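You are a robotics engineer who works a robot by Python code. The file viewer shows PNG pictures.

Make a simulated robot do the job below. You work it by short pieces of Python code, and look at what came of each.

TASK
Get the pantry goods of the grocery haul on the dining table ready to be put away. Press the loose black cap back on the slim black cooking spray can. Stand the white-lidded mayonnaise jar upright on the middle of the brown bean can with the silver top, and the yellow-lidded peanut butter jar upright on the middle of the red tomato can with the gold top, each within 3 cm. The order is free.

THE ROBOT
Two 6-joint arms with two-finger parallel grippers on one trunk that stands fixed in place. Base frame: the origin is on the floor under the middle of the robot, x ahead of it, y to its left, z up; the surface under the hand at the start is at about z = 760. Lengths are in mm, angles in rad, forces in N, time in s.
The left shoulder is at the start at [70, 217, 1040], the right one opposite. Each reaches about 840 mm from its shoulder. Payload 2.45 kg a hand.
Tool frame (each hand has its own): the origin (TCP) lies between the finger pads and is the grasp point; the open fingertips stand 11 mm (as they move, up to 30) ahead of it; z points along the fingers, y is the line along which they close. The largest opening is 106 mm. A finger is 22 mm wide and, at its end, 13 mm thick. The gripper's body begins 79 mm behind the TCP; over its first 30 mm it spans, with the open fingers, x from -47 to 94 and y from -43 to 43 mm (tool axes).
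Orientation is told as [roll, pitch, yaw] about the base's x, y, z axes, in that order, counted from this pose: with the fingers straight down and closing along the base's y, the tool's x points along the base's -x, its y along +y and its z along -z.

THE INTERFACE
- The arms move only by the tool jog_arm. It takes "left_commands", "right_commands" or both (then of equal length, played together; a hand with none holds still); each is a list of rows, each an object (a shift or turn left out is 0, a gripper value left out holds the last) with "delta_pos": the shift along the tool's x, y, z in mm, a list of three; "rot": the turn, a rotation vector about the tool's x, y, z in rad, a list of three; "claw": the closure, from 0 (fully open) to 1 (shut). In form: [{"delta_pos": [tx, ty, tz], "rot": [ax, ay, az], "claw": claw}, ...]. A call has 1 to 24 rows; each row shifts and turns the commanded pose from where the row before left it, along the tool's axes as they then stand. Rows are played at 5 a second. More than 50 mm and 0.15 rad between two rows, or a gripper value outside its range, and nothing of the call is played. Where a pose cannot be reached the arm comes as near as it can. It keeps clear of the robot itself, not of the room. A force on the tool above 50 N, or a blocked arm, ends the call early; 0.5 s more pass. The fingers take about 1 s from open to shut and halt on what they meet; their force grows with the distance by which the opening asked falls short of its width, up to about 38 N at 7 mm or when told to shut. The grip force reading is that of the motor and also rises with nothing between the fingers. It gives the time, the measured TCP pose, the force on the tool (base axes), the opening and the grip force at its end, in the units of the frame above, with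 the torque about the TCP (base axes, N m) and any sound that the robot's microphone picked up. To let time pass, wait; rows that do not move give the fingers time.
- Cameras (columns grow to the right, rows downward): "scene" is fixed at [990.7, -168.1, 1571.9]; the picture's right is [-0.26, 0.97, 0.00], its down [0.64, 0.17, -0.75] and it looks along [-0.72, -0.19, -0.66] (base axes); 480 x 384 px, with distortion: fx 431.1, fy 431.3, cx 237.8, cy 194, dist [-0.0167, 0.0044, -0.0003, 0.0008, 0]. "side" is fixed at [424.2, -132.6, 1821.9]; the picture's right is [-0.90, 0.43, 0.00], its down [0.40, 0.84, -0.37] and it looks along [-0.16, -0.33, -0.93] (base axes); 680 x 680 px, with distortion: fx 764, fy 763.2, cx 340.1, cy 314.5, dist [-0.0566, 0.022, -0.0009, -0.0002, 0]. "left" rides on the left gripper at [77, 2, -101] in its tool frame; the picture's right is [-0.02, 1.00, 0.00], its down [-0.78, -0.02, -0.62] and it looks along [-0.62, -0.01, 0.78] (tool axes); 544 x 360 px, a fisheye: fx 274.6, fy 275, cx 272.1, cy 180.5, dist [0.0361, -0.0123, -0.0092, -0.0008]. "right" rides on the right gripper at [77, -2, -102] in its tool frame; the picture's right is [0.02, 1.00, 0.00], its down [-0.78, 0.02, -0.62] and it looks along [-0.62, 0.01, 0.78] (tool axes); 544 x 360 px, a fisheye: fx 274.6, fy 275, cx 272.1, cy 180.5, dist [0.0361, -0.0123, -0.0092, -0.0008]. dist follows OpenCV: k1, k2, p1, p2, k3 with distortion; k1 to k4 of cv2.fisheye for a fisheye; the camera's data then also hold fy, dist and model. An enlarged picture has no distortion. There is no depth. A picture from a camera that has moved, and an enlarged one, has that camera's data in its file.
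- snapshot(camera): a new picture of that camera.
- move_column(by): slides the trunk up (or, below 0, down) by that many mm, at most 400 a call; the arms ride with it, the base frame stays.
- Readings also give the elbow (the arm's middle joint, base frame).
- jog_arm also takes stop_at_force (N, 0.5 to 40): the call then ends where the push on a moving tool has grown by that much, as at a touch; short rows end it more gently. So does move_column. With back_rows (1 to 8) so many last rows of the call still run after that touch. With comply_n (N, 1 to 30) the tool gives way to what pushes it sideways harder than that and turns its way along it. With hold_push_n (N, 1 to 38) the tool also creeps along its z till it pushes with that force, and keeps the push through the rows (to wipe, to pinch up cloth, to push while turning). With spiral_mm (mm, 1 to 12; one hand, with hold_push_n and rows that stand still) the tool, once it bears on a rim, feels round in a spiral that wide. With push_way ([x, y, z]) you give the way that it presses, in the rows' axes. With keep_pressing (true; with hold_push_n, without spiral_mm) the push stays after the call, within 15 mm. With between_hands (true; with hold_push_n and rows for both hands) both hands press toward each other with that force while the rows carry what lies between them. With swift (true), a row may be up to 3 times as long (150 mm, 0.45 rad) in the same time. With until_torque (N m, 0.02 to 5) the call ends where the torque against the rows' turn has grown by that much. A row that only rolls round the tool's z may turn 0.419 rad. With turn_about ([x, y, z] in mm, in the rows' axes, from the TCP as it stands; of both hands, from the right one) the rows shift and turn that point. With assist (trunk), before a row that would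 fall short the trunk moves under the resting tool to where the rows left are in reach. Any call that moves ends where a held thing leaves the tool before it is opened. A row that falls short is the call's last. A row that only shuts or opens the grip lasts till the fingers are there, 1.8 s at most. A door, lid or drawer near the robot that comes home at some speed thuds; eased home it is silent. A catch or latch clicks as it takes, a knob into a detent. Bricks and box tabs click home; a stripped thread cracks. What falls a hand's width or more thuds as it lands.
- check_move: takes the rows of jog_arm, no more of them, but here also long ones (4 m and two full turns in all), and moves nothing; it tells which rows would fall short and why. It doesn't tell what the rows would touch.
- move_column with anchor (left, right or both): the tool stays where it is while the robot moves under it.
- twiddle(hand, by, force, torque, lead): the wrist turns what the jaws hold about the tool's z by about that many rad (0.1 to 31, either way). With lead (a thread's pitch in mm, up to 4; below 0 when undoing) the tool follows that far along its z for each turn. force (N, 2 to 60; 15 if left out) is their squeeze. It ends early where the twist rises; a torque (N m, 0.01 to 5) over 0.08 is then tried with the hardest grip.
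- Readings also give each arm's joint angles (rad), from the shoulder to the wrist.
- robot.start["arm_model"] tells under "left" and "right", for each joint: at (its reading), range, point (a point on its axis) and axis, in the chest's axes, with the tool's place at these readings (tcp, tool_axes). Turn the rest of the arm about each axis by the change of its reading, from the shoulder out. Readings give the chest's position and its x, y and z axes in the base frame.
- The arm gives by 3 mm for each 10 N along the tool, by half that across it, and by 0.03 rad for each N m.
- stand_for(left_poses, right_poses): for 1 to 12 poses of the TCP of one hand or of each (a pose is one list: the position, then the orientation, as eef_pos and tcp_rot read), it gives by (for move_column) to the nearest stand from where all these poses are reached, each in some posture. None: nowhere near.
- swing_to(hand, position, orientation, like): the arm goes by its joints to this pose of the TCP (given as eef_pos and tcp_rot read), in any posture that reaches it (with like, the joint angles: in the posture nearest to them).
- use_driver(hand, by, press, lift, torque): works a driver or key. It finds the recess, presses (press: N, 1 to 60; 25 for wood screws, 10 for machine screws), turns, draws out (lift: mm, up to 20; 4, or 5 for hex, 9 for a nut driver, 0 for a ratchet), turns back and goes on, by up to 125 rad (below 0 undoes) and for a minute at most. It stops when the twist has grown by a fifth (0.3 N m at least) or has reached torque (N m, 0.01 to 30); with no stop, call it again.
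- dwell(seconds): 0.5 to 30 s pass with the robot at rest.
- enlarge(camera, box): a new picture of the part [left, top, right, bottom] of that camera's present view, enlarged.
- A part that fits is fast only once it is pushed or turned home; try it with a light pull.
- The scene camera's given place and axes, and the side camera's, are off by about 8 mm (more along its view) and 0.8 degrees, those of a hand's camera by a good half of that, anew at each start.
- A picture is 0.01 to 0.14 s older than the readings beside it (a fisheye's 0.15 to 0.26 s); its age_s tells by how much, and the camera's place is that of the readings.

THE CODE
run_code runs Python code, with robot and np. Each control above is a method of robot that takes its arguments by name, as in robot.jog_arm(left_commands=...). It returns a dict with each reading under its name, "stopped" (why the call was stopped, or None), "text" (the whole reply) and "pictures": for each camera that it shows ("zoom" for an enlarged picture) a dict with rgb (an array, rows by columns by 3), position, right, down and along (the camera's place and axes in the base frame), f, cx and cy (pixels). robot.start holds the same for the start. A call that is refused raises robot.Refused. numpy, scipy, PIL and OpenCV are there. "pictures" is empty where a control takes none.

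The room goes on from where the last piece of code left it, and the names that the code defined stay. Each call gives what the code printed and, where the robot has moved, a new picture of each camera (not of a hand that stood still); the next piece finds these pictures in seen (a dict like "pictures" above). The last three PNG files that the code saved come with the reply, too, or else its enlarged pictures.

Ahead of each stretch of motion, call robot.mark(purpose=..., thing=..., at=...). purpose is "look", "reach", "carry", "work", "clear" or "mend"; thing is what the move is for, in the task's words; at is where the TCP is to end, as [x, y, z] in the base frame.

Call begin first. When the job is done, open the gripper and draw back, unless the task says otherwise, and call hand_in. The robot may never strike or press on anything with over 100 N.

Request:
begin()

```text
The code runs in /workdir/runs/start0.
clock: 0.0
left_eef_pos: [592.2, -13.3, 1075.7]
left_tcp_rot: [-0.001, -0.001, 0.0]
left_contact_force: [0.9, 0.7, 0.4]
left_wrist_torque: [0.03, -0.03, 0.0]
left_opening: 105.8
left_finger_force: 0.0
left_joint angles: [2.005, -0.374, 0.0, 0.038, 0.171, -2.007, 0.415]
left_elbow: [307.0, 106.2, 1185.9]
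right_eef_pos: [315.5, -451.1, 1099.0]
right_tcp_rot: [0.002, 0.003, 0.0]
right_contact_force: [-0.2, 0.0, -0.8]
right_wrist_torque: [-0.03, 0.0, -0.01]
right_opening: 106.2
right_finger_force: 0.1
right_joint angles: [0.548, 2.019, 0.0, 1.785, 2.121, -2.014, 0.215]
right_elbow: [25.7, -484.4, 1164.3]
trunk travel left (down, up): [-512.0, 428.0]
chest position: [3.1, -1.0, 1039.6]
chest axes: [[1.0, -0.0002, -0.0026], [0.0002, 1.0, 0.0019], [0.0026, -0.0019, 1.0]]
at 0 s; pictures: scene, right, left, side
```

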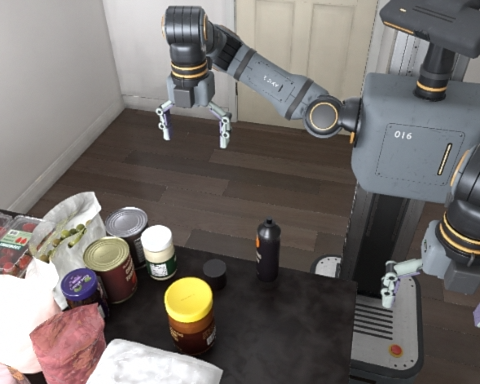

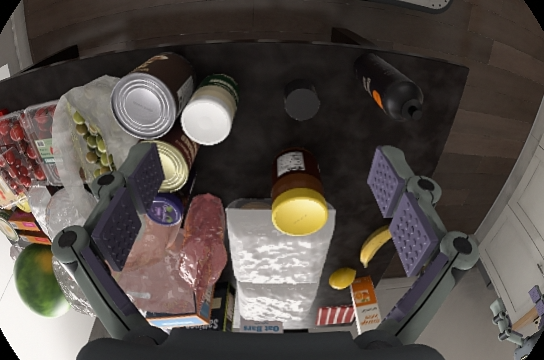

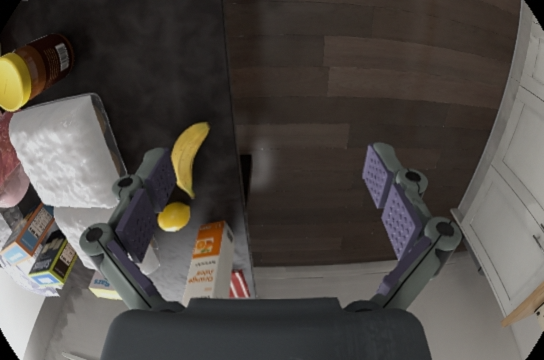

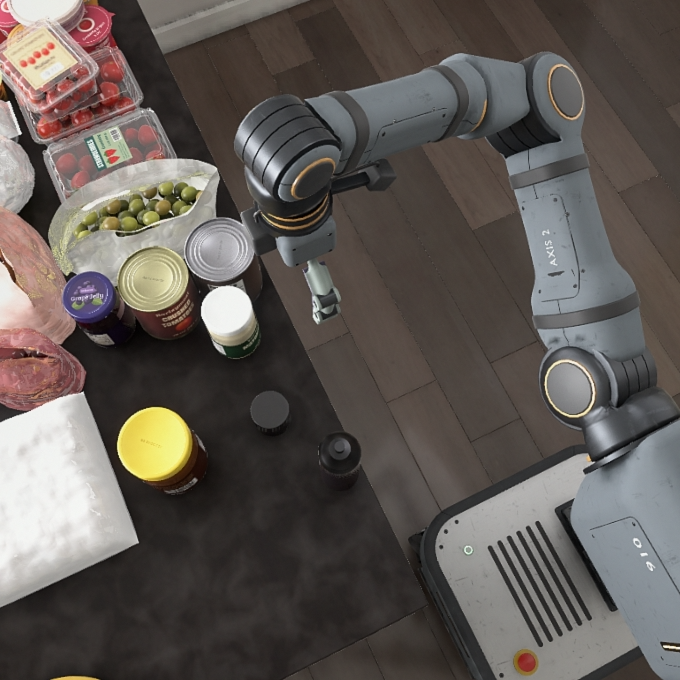

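```python
import numpy as np, cv2, json
from PIL import Image
S=robot.start
print(S.keys())
for k,p in S['pictures'].items():
    print(k,{a:(b if a!='rgb' else b.shape) for a,b in p.items()})
print(json.dumps(S['arm_model'],default=lambda x:np.array(x).tolist()))
z1=robot.enlarge(camera='side',box=[40,190,400,550])
print(z1['text'])
print({a:(b if a!='rgb' else b.shape) for a,b in z1['pictures']['zoom'].items()})
z2=robot.enlarge(camera='scene',box=[50,180,300,380])
print({a:(b if a!='rgb' else b.shape) for a,b in z2['pictures']['zoom'].items()})
z3=robot.enlarge(camera='right',box=[100,30,440,255])
print({a:(b if a!='rgb' else b.shape) for a,b in z3['pictures']['zoom'].items()})
```

```text
dict_keys(['stopped', 'text', 'clock', 'left_eef_pos', 'left_tcp_rot', 'left_contact_force', 'left_wrist_torque', 'left_opening', 'left_finger_force', 'left_joint angles', 'left_elbow', 'right_eef_pos', 'right_tcp_rot', 'right_contact_force', 'right_wrist_torque', 'right_opening', 'right_finger_force', 'right_joint angles', 'right_elbow', 'trunk travel left (down, up)', 'chest position', 'chest axes', 'pictures', 'arm_model'])
scene {'position': array([ 990.7, -168.1, 1571.9]), 'right': array([-0.2596,  0.9657,  0.    ]), 'down': array([ 0.638 ,  0.1715, -0.7507]), 'along': array([-0.725 , -0.1949, -0.6606]), 'f': 431.1, 'cx': 237.8, 'cy': 194.0, 'fy': 431.3, 'dist': array([-0.0167,  0.0044, -0.0003,  0.0008,  0.    ]), 'model': 'radial', 'age_s': 0.025, 'rgb': (384, 480, 3)}
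right {'position': array([ 236.9, -453.1, 1201.1]), 'right': array([-2.130e-02,  9.998e-01,  5.000e-04]), 'down': array([0.7846, 0.0164, 0.6198]), 'along': array([ 0.6197,  0.0136, -0.7848]), 'f': 274.6, 'cx': 272.1, 'cy': 180.5, 'fy': 275.0, 'dist': array([ 0.0361, -0.0123, -0.0092, -0.0008]), 'model': 'fisheye', 'age_s': 0.217, 'rgb': (360, 544, 3)}
left {'position': array([ 515.8,  -11.7, 1175.4]), 'right': array([ 2.120e-02,  9.998e-01, -9.000e-04]), 'down': array([ 0.7817, -0.016 ,  0.6235]), 'along': array([ 0.6233, -0.0139, -0.7818]), 'f': 274.6, 'cx': 272.1, 'cy': 180.5, 'fy': 275.0, 'dist': array([ 0.0361, -0.0123, -0.0092, -0.0008]), 'model': 'fisheye', 'age_s': 0.223, 'rgb': (360, 544, 3)}
side {'position': array([ 424.2, -132.6, 1821.9]), 'right': array([-0.9028,  0.43  ,  0.    ]), 'down': array([ 0.4   ,  0.8398, -0.3671]), 'along': array([-0.1579, -0.3314, -0.9302]), 'f': 764.0, 'cx': 340.1, 'cy': 314.5, 'fy': 763.2, 'dist': array([-0.0566,  0.022 , -0.0009, -0.0002,  0.    ]), 'model': 'radial', 'age_s': 0.038, 'rgb': (680, 680, 3)}
{"left": {"at": [2.00538, -0.37333, 0.0, 0.0391, 0.17087, -2.00695, 0.41486], "range": [[-1.15192, 2.96706], [-0.40143, 2.56563], [0.0, 0.0], [0.03491, 2.51327], [-2.86234, 2.86234], [-2.00713, 0.95993], [-3.00197, 3.00197]], "point": [[67.3, 149.6, 0.3], [67.3, 218.7, 0.2], [142.6, 186.2, 35.5], [305.8, 110.4, 144.5], [404.5, 72.4, 162.6], [585.7, -7.3, 256.9], [586.1, -7.6, 201.9]], "axis": [[0.0, -1.0, 0.0019], [-0.4234, 0.0017, 0.9059], [0.0, 0.0, 0.0], [-0.3305, -0.9314, -0.1527], [-0.8263, 0.3637, -0.4301], [-0.4032, -0.9151, 0.0009], [-0.0073, 0.0042, 1.0]], "slides": [false, false, false, false, false, false, false], "tcp": [587.3, -8.3, 39.9], "tool_axes": [[-1.0, 0.0001, -0.0073], [0.0001, 1.0, -0.0042], [0.0073, -0.0042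, -1.0]]}, "right": {"at": [0.54856, 2.01865, 0.0, 1.78617, 2.12023, -2.01446, 0.21468], "range": [[-1.15192, 2.96706], [-0.40143, 2.56563], [0.0, 0.0], [0.03491, 2.51327], [-2.86234, 2.86234], [-2.00713, 0.95993], [-3.00197, 3.00197]], "point": [[67.3, -145.7, 0.9], [67.3, -214.7, 1.0], [47.0, -295.1, 34.1], [25.0, -482.7, 126.8], [114.7, -488.8, 185.5], [307.8, -446.4, 280.2], [308.0, -446.5, 225.2]], "axis": [[0.0, -1.0, 0.0019], [-0.8519, -0.001, -0.5236], [0.0, 0.0, 0.0], [-0.472, 0.4345, 0.7671], [0.8807, 0.1935, 0.4323], [0.2129, -0.9771, 0.0036], [0.0041, -0.0028, -1.0]], "slides": [false, false, false, false, false, false, false], "tcp": [308.7, -447.0, 63.2], "tool_axes": [[-1.0, 0.0002, -0.0041], [0.0002, 1.0, -0.0028], [0.0041, -0.0028, -1.0]]}}
1.86 times; it has an f, cx and cy of its own
{'position': array([ 424.2, -132.6, 1821.9]), 'right': array([-0.9028,  0.43  ,  0.    ]), 'down': array([ 0.4   ,  0.8398, -0.3671]), 'along': array([-0.1579, -0.3314, -0.9302]), 'f': 1423.8, 'cx': 567.2, 'cy': 234.2, 'age_s': 0.038, 'rgb': (680, 680, 3)}
{'position': array([ 990.7, -168.1, 1571.9]), 'right': array([-0.2596,  0.9657,  0.    ]), 'down': array([ 0.638 ,  0.1715, -0.7507]), 'along': array([-0.725 , -0.1949, -0.6606]), 'f': 822.5, 'cx': 360.9, 'cy': 26.8, 'age_s': 0.025, 'rgb': (384, 480, 3)}
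{'position': array([ 236.9, -453.1, 1201.1]), 'right': array([-2.130e-02,  9.998e-01,  5.000e-04]), 'down': array([0.7846, 0.0164, 0.6198]), 'along': array([ 0.6197,  0.0136, -0.7848]), 'f': 343.1, 'cx': 276.3, 'cy': 338.1, 'age_s': 0.217, 'rgb': (544, 544, 3)}
at 0 s; pictures: 002_zoom.png, 003_zoom.png, 004_zoom.png
```

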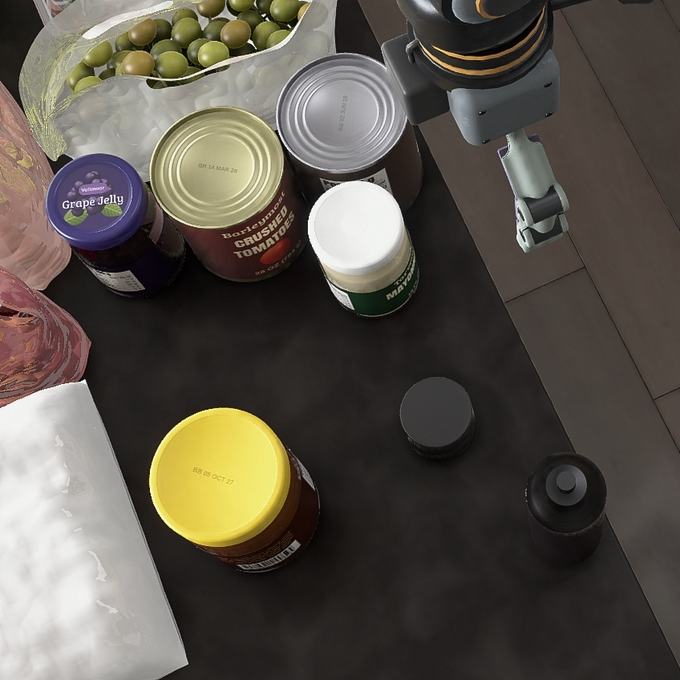

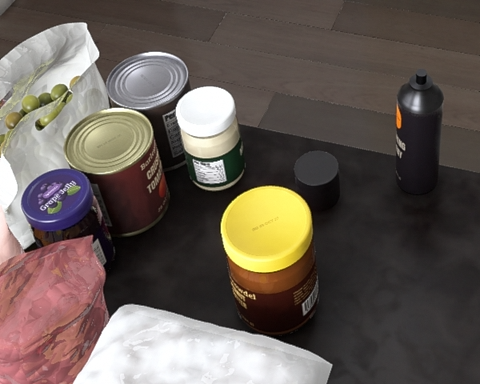

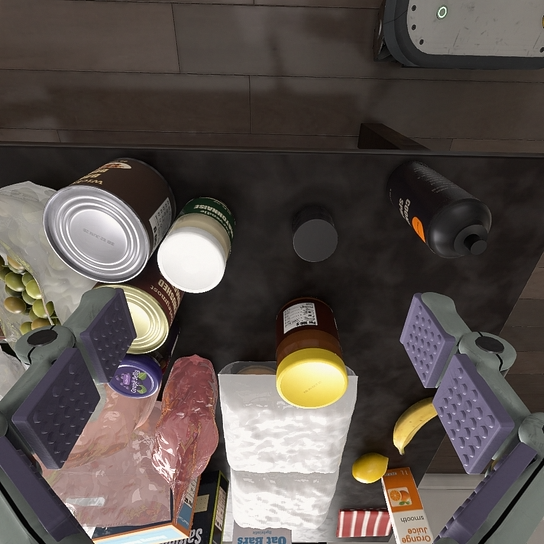

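```python
def ray(p,u,v):
    u=np.atleast_1d(u).astype(float);v=np.atleast_1d(v).astype(float)
    K=np.array([[p['f'],0,p['cx']],[0,p.get('fy',p['f']),p['cy']],[0,0,1.]])
    pts=np.stack([u,v],-1).reshape(-1,1,2)
    m=p.get('model')
    if m=='fisheye': n=cv2.fisheye.undistortPoints(pts,K,np.array(p['dist'])).reshape(-1,2)
    elif m=='radial': n=cv2.undistortPoints(pts,K,np.array(p['dist'])).reshape(-1,2)
    else: n=np.stack([(u-p['cx'])/p['f'],(v-p['cy'])/p['f']],-1)
    d=n[:,:1]*p['right']+n[:,1:]*p['down']+p['along']
    d/=np.linalg.norm(d,axis=1,keepdims=True)
    return np.array(p['position']),d.squeeze()
def proj(p,X):
    X=np.atleast_2d(X).astype(float)
    R=np.stack([p['right'],p['down'],p['along']])
    c=(X-p['position'])@R.T
    K=np.array([[p['f'],0,p['cx']],[0,p.get('fy',p['f']),p['cy']],[0,0,1.]])
    m=p.get('model')
    if m=='fisheye': o=cv2.fisheye.projectPoints(c.reshape(-1,1,3),np.zeros(3),np.zeros(3),K,np.array(p['dist']))[0]
    elif m=='radial': o=cv2.projectPoints(c.reshape(-1,1,3),np.zeros(3),np.zeros(3),K,np.array(p['dist']))[0]
    else: o=np.stack([c[:,0]/c[:,2]*p['f']+p['cx'],c[:,1]/c[:,2]*p['f']+p['cy']],-1)
    return o.reshape(-1,2)
def tri(obs):
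    A=np.zeros((3,3));b=np.zeros(3);rs=[]
    for p,u,v in obs:
        o,d=ray(p,u,v);M=np.eye(3)-np.outer(d,d);A+=M;b+=M@o;rs.append((o,M))
    X=np.linalg.solve(A,b)
    return X.round(1),[round(float(np.linalg.norm(M@(X-o))),1) for o,M in rs]
def onz(p,u,v,z):
    o,d=ray(p,u,v);d=np.atleast_2d(d);return (o+d*((z-o[2])/d[:,2:3])).squeeze()
Z1,Z2,Z3=[z['pictures']['zoom'] for z in (z1,z2,z3)]
T={'bean':[(343,113),(148,80),(96,232)],'tom':[(217,168),(109,138),None],'mayo':[(356,222),(205,107),(191,259)],'pb':[(216,474),(266,222),(312,383)],'cap':[(437,411),(316,167),(315,241)],'noz':[(567,482),(421,72),(478,246)]}
for k,v in T.items():
    print(k,tri([(p,*uv) for p,uv in zip((Z1,Z2,Z3),v) if uv]), tri([(p,*uv) for p,uv in zip((Z1,Z2),v) if uv]))
def zoom(cam,box,name=None,gam=1.0,scale=1):
    p=robot.enlarge(camera=cam,box=box)['pictures']['zoom']
    if name: save(p['rgb'],name,gam,scale)
    return p
def save(rgb,name,gam=1.0,scale=1):
    im=(255*(rgb/255.)**gam).astype(np.uint8)
    if scale!=1: im=cv2.resize(im,None,fx=scale,fy=scale,interpolation=cv2.INTER_CUBIC)
    Image.fromarray(im).save(name)
A1=zoom('side',[240,375,370,505],'a1.png',0.55)
A2=zoom('scene',[190,210,300,298],'a2.png',0.55,2)
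A3=zoom('right',[275,35,435,140],'a3.png',0.55,2)
```

```text
bean (array([ 369.6, -622.5,  863.8]), [10.4, 18.3, 8.0]) (array([ 370.1, -618.4,  863. ]), [14.4, 14.4])
tom (array([ 470.2, -615.9,  866.8]), [13.2, 13.2]) (array([ 470.2, -615.9,  866.8]), [13.2, 13.2])
mayo (array([ 395.8, -534.7,  865.2]), [12.1, 16.9, 4.9]) (array([ 395.1, -532.6,  864.2]), [14.5, 14.5])
pb (array([ 548.7, -397.9,  893.7]), [11.2, 14.4, 3.6]) (array([ 547.4, -397. ,  891.2]), [12.7, 12.7])
cap (array([ 399.2, -398.6,  800.3]), [12.6, 16.2, 4.5]) (array([ 397.3, -397.2,  798.4]), [14.3, 14.3])
noz (array([ 346.6, -285.5,  936.1]), [12.1, 13.1, 1.5]) (array([ 346.2, -284.9,  936.4]), [12.6, 12.6])
at 0 s; pictures: a1.png, a2.png, a3.png
```

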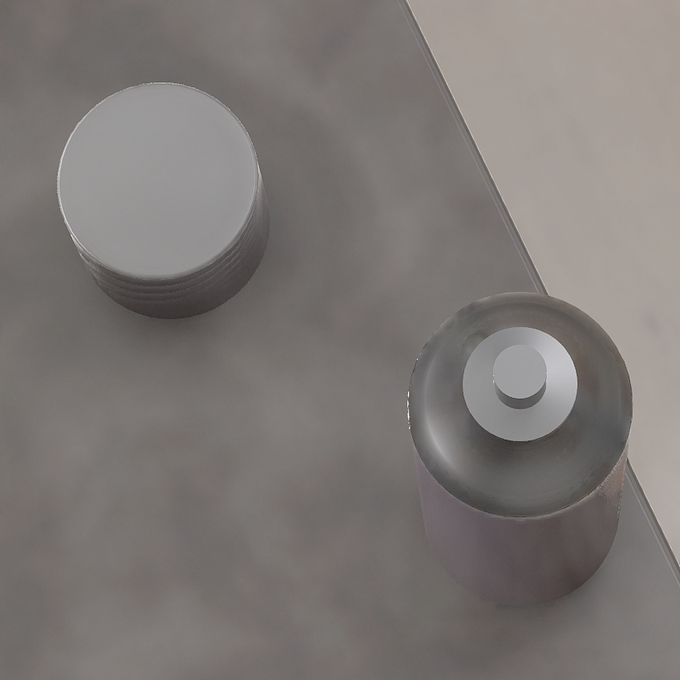

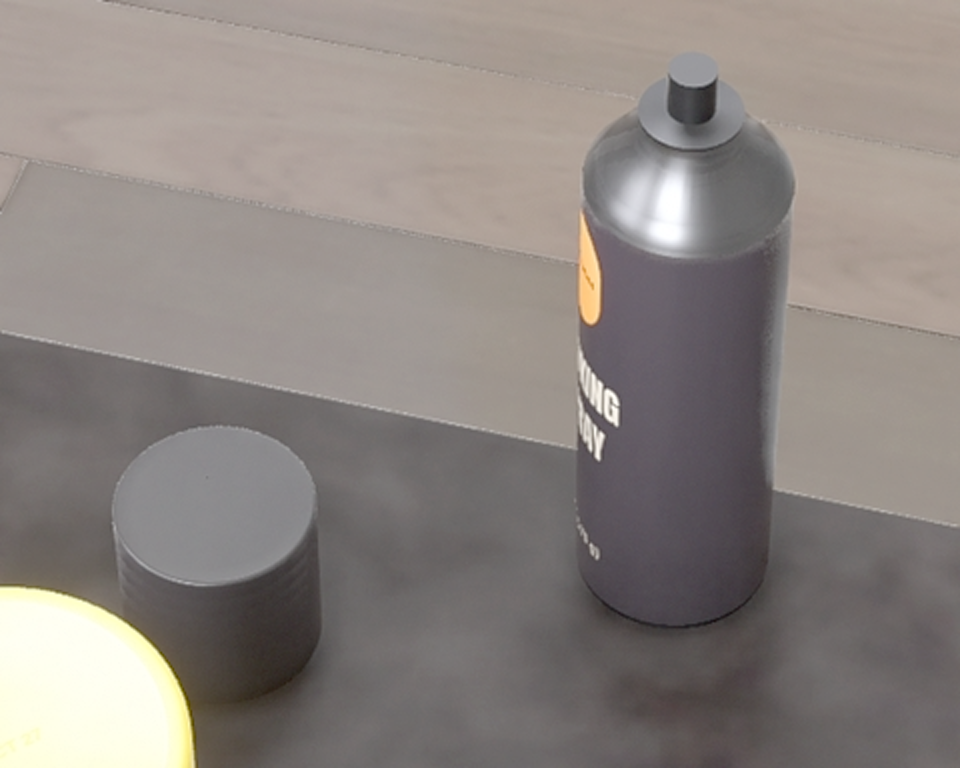

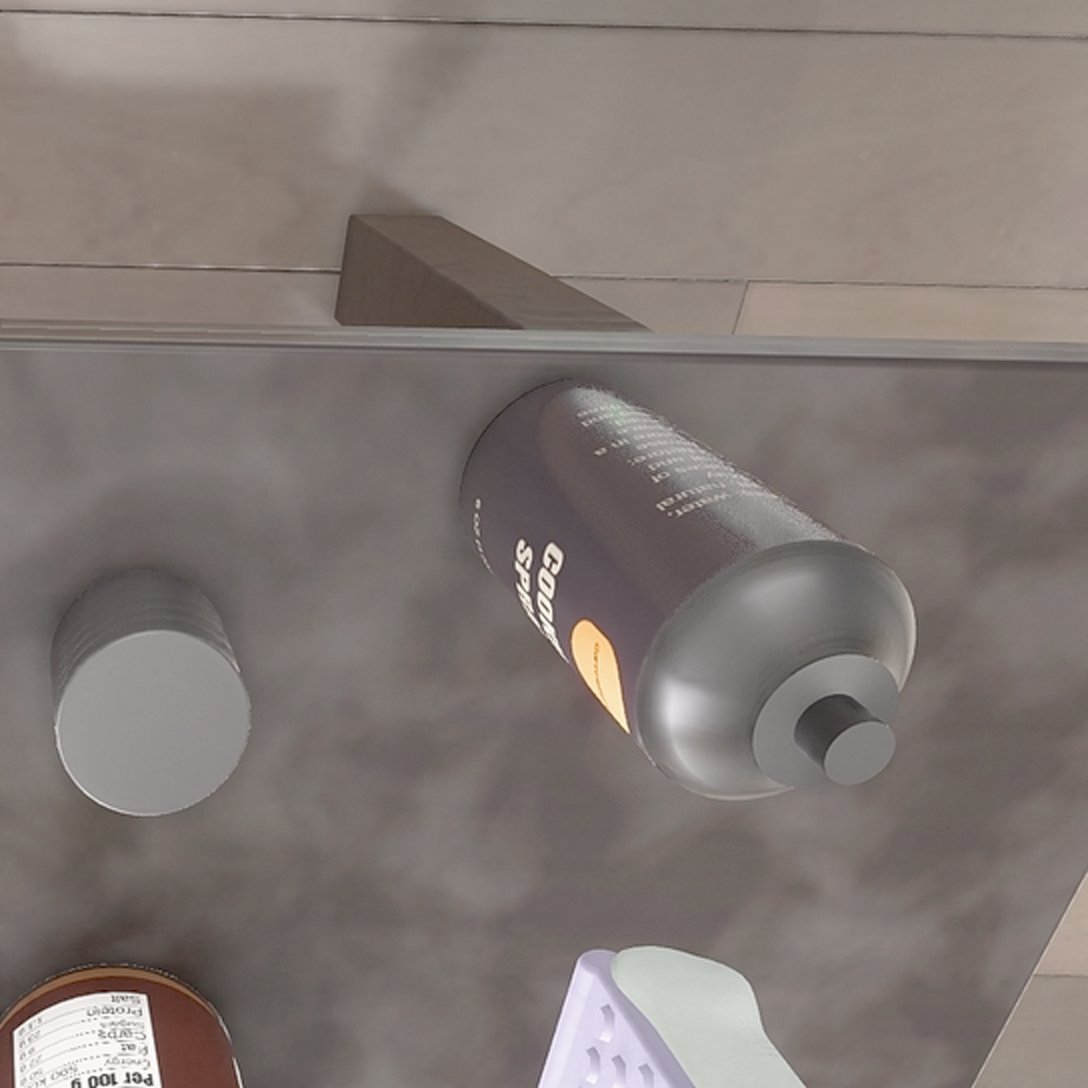

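```python
B1=zoom('side',[105,205,275,375],'b1.png',0.8,1.5)
B2=zoom('scene',[70,200,200,304],'b2.png',0.8,2)
B3=zoom('right',[105,45,250,200],'b3.png',0.8,2)
for p in (A1,A2,A3,B1,B2,B3): print({a:(b if a!='rgb' else b.shape) for a,b in p.items()})
```

```text
{'position': array([ 424.2, -132.6, 1821.9]), 'right': array([-0.9028,  0.43  ,  0.    ]), 'down': array([ 0.4   ,  0.8398, -0.3671]), 'along': array([-0.1579, -0.3314, -0.9302]), 'f': 3962.4, 'cx': 522.8, 'cy': -314.4, 'age_s': 0.038, 'rgb': (680, 680, 3)}
{'position': array([ 990.7, -168.1, 1571.9]), 'right': array([-0.2596,  0.9657,  0.    ]), 'down': array([ 0.638 ,  0.1715, -0.7507]), 'along': array([-0.725 , -0.1949, -0.6606]), 'f': 1878.1, 'cx': 208.5, 'cy': -69.9, 'age_s': 0.025, 'rgb': (384, 480, 3)}
{'position': array([ 236.9, -453.1, 1201.1]), 'right': array([-2.130e-02,  9.998e-01,  5.000e-04]), 'down': array([0.7846, 0.0164, 0.6198]), 'along': array([ 0.6197,  0.0136, -0.7848]), 'f': 743.3, 'cx': -8.2, 'cy': 573.1, 'age_s': 0.217, 'rgb': (544, 544, 3)}
{'position': array([ 424.2, -132.6, 1821.9]), 'right': array([-0.9028,  0.43  ,  0.    ]), 'down': array([ 0.4   ,  0.8398, -0.3671]), 'along': array([-0.1579, -0.3314, -0.9302]), 'f': 3031.2, 'cx': 938.3, 'cy': 437.6, 'age_s': 0.038, 'rgb': (680, 680, 3)}
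{'position': array([ 990.7, -168.1, 1571.9]), 'right': array([-0.2596,  0.9657,  0.    ]), 'down': array([ 0.638 ,  0.1715, -0.7507]), 'along': array([-0.725 , -0.1949, -0.6606]), 'f': 1583.3, 'cx': 618.9, 'cy': -21.9, 'age_s': 0.025, 'rgb': (384, 480, 3)}
{'position': array([ 236.9, -453.1, 1201.1]), 'right': array([-2.130e-02,  9.998e-01,  5.000e-04]), 'down': array([0.7846, 0.0164, 0.6198]), 'along': array([ 0.6197,  0.0136, -0.7848]), 'f': 786.3, 'cx': 600.6, 'cy': 480.8, 'age_s': 0.217, 'rgb': (544, 544, 3)}
at 0 s; pictures: b1.png, b2.png, b3.png
```

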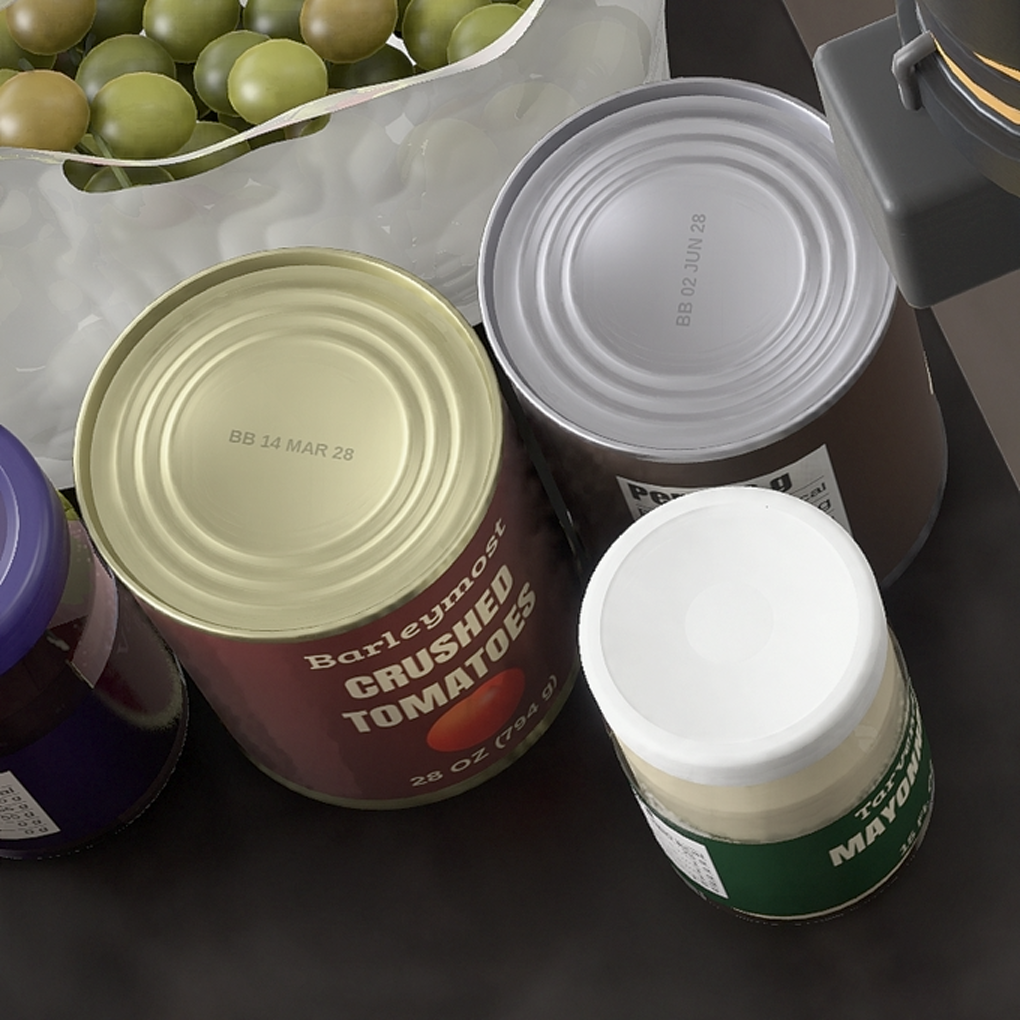

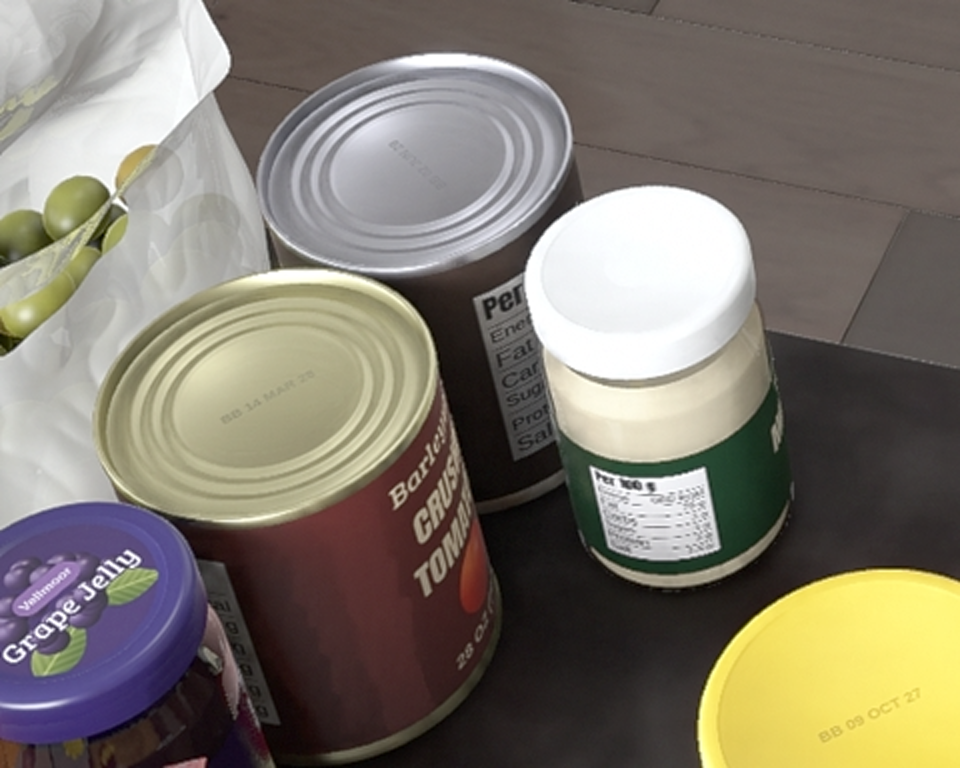

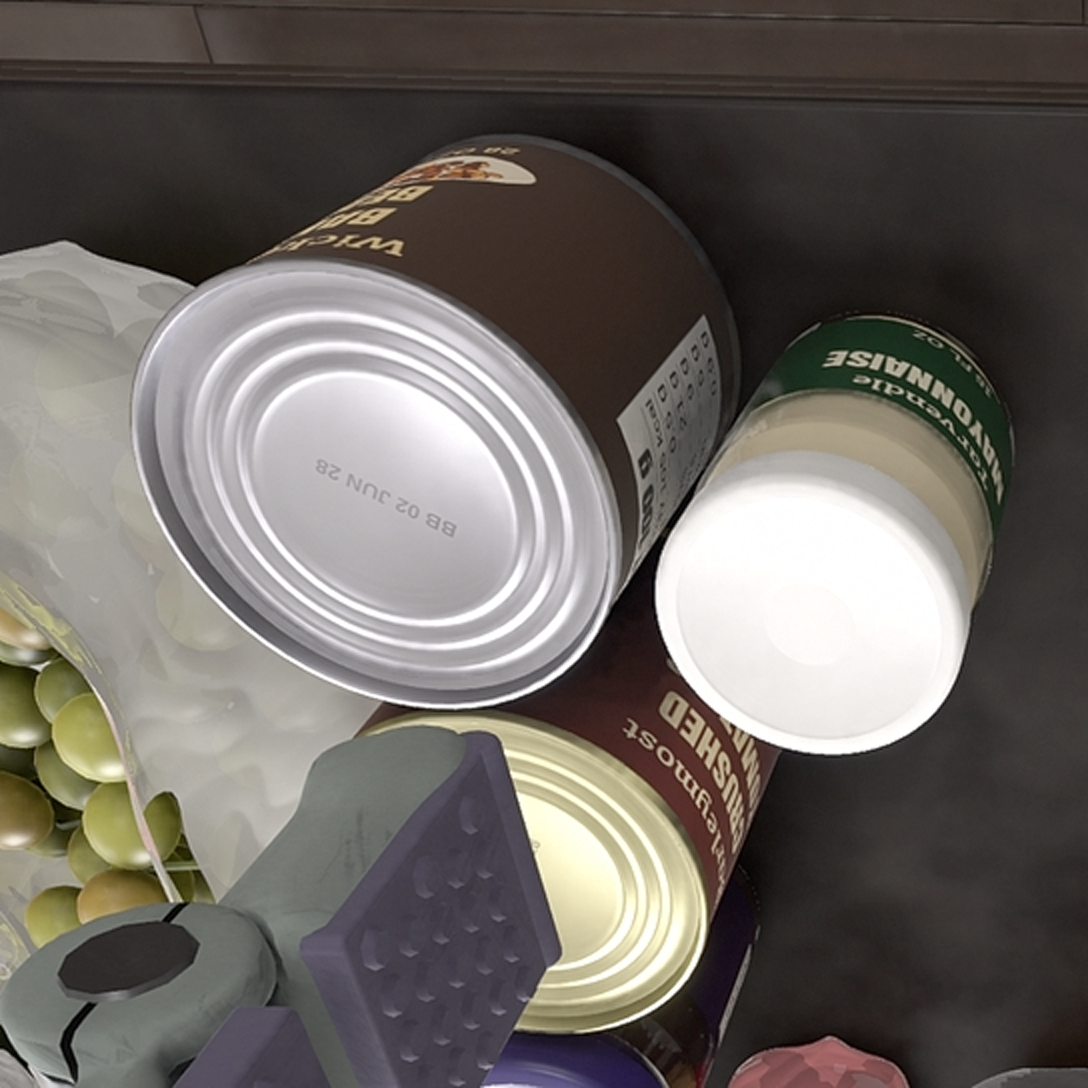

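```python
C1=zoom('side',[105,390,225,510],'c1.png',0.8,1.5)
C2=zoom('scene',[135,270,245,358],'c2.png',0.8,2)
C3=zoom('right',[255,145,350,240],'c3.png',0.8,2)
C4=zoom('left',[0,20,110,130])
```

```text
at 0 s; pictures: c1.png, c2.png, c3.png
```

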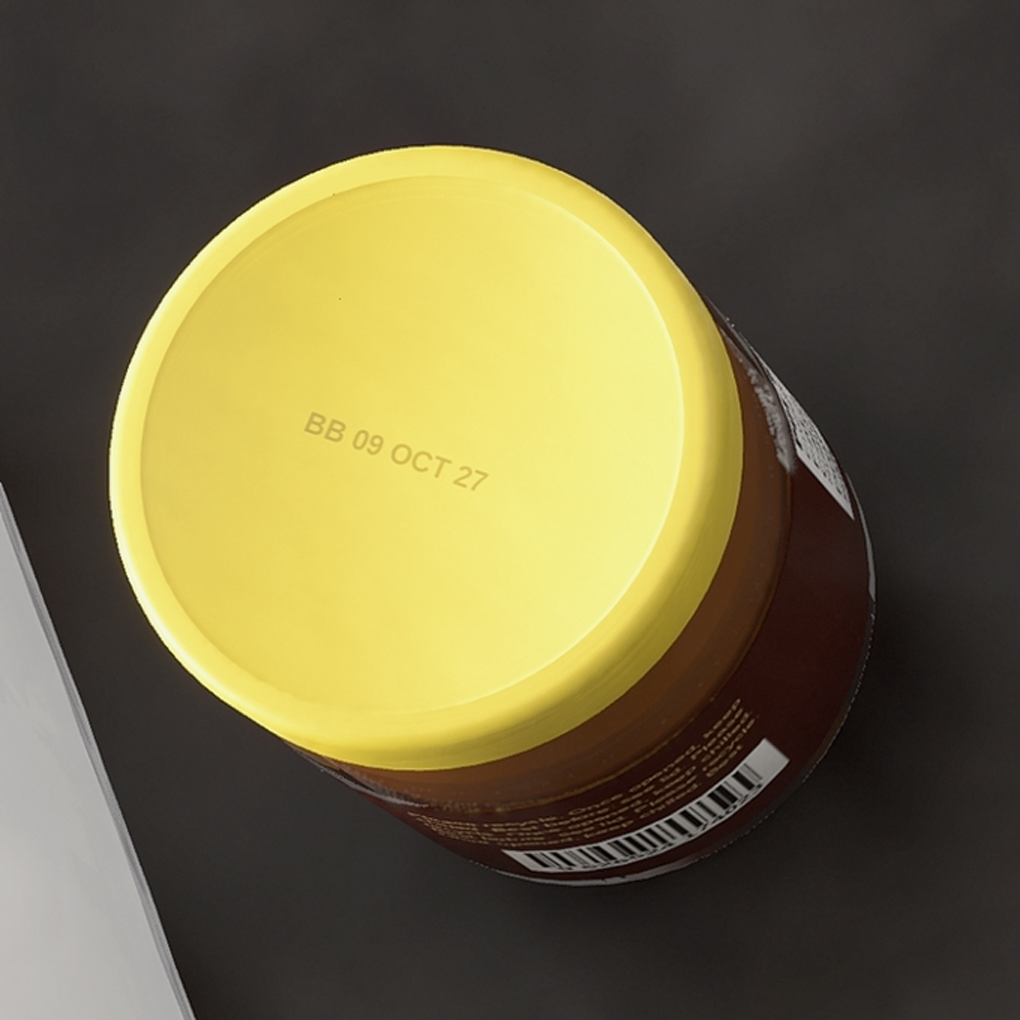

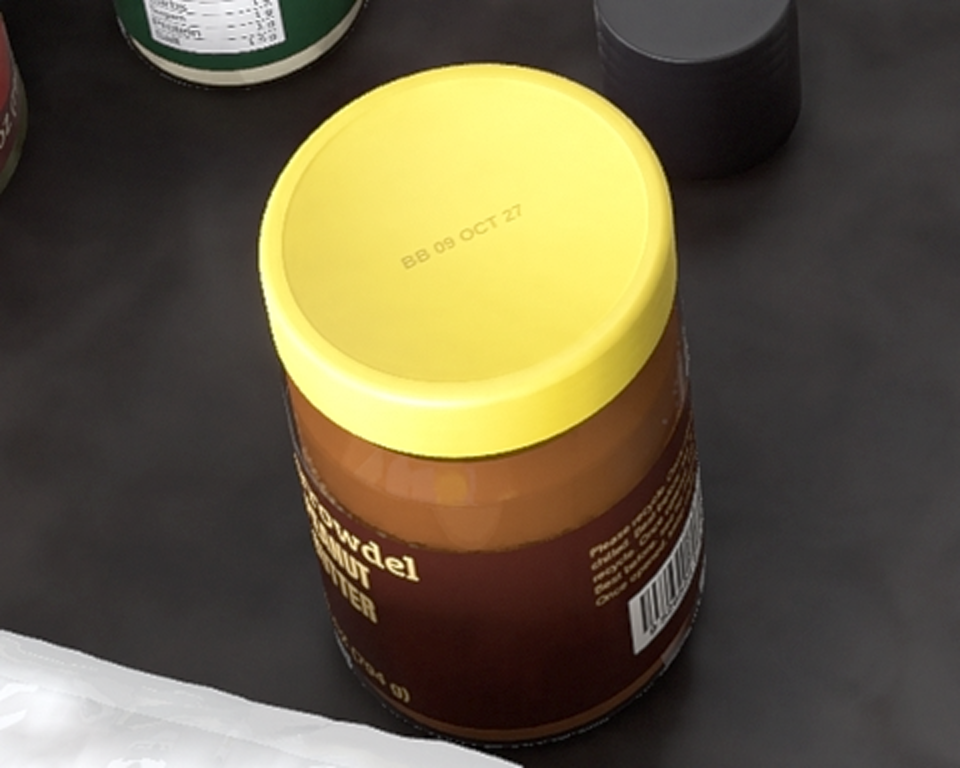

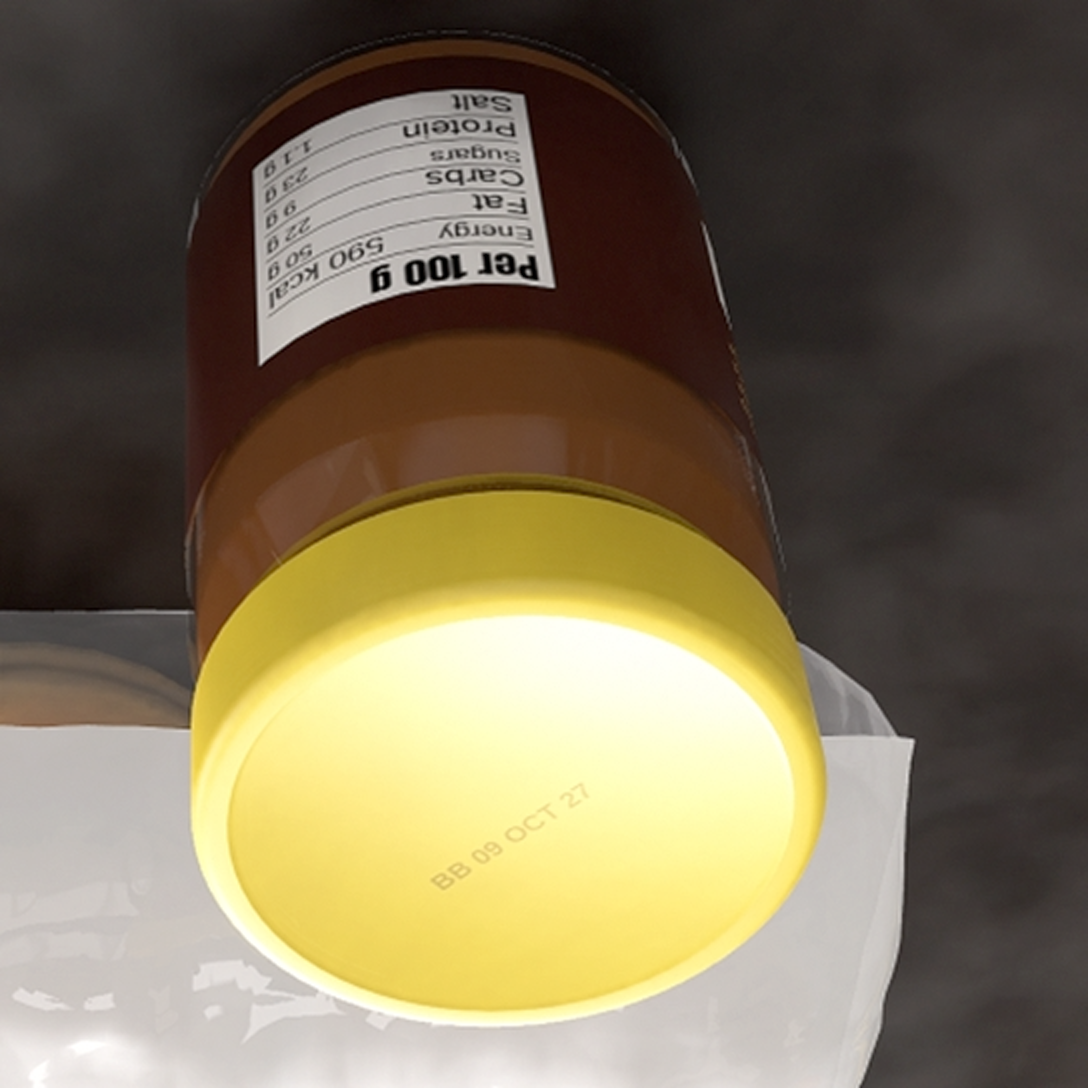

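```python
D1=zoom('side',[260,220,374,334],'d1.png',0.8,1.5)
D2=zoom('scene',[145,80,245,160],'d2.png',0.8,2)
D3=zoom('scene',[365,245,480,337],'d3.png',0.8,2)
tcp=np.array(S['right_eef_pos'])
for p,s in ((D1,1.5),(D2,2)):
    print(proj(p,[tcp+[0,53,-11],tcp+[0,-53,-11]])*s)
tcp=np.array(S['left_eef_pos'])
print(proj(D3,[tcp+[0,53,-11],tcp+[0,-53,-11]])*2)
```

```text
[[577.81275206 871.11252212]
 [205.69902707 131.68967608]]
[[664.37837293 576.24695376]
 [186.47908974 502.64136458]]
[[805.1082089  568.7035601 ]
 [137.39299621 427.52401634]]
at 0 s; pictures: d1.png, d2.png, d3.png
```

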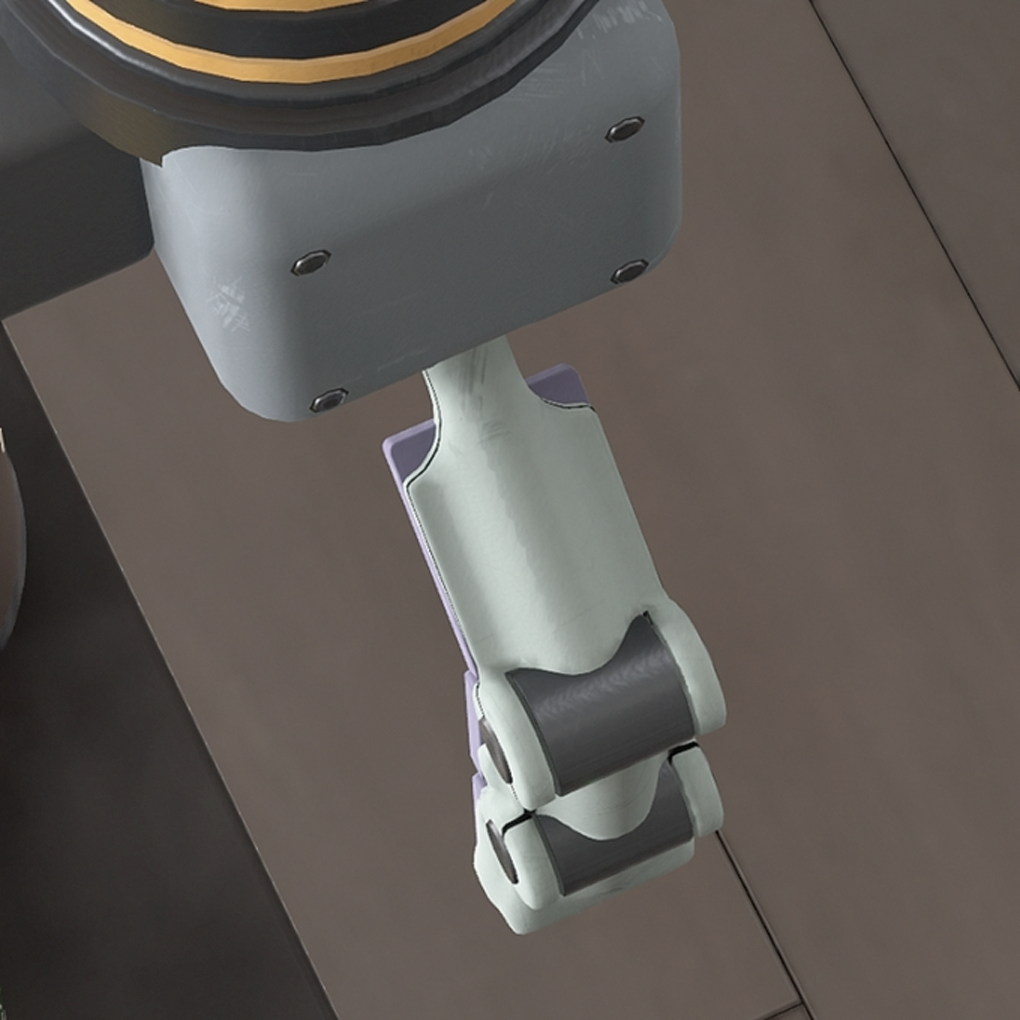

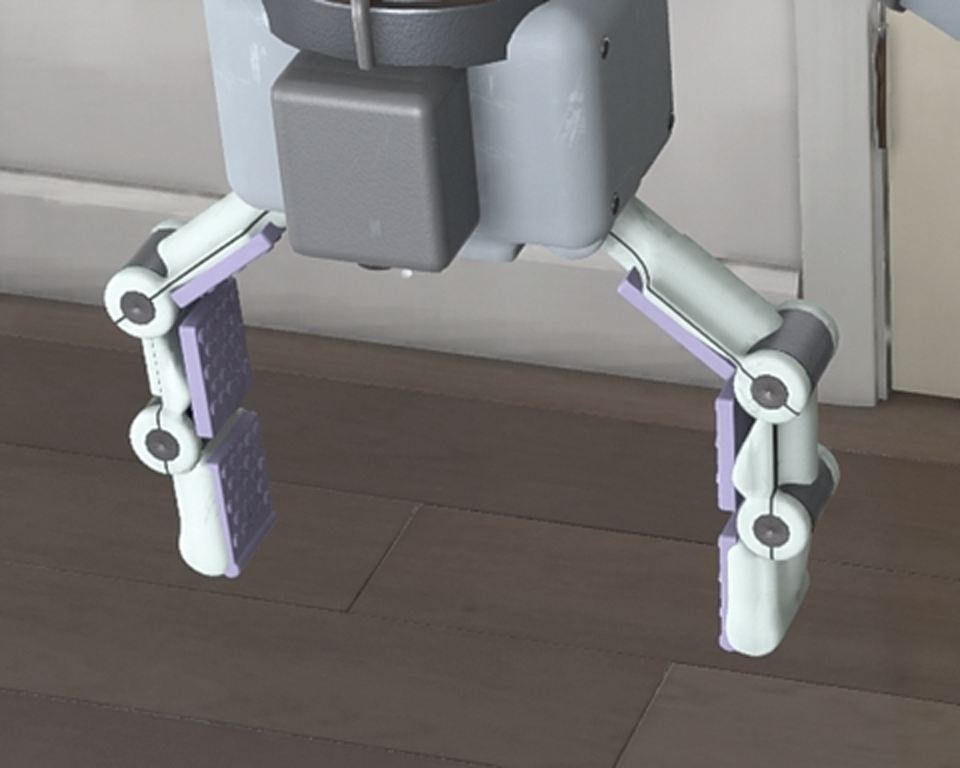

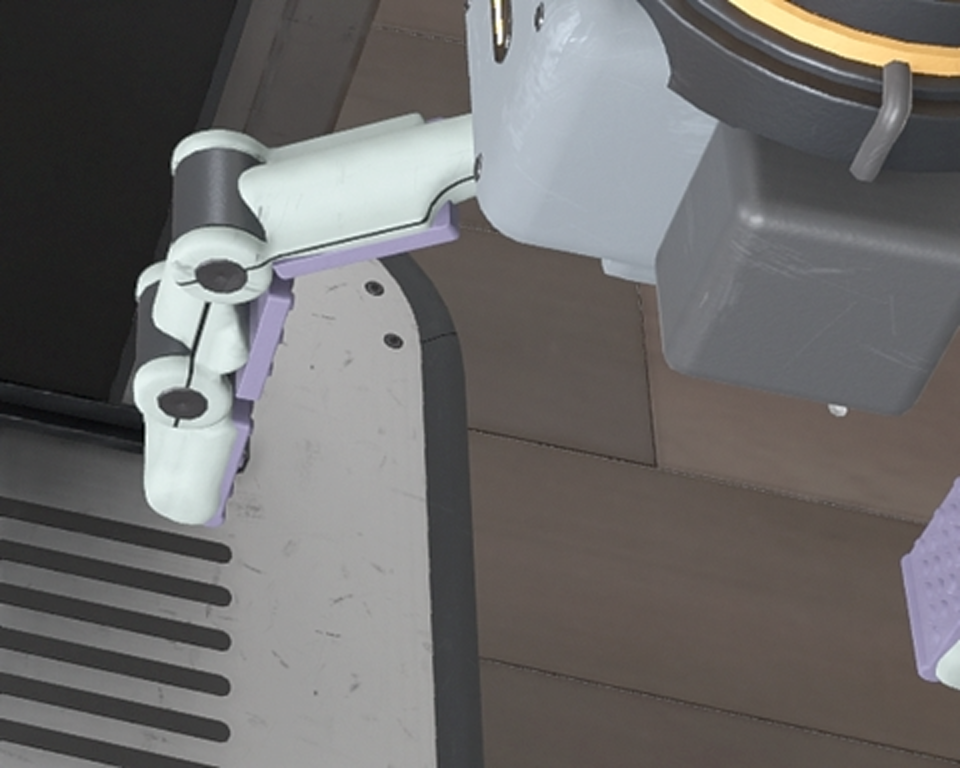

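```python
E1=zoom('right',[40,135,180,275],'e1.png',0.7,2)
E2=zoom('right',[355,135,495,275],'e2.png',0.7,2)
save(C4['rgb'],'c4.png',0.8,2)
```

```text
at 0 s; pictures: e1.png, e2.png, c4.png
```

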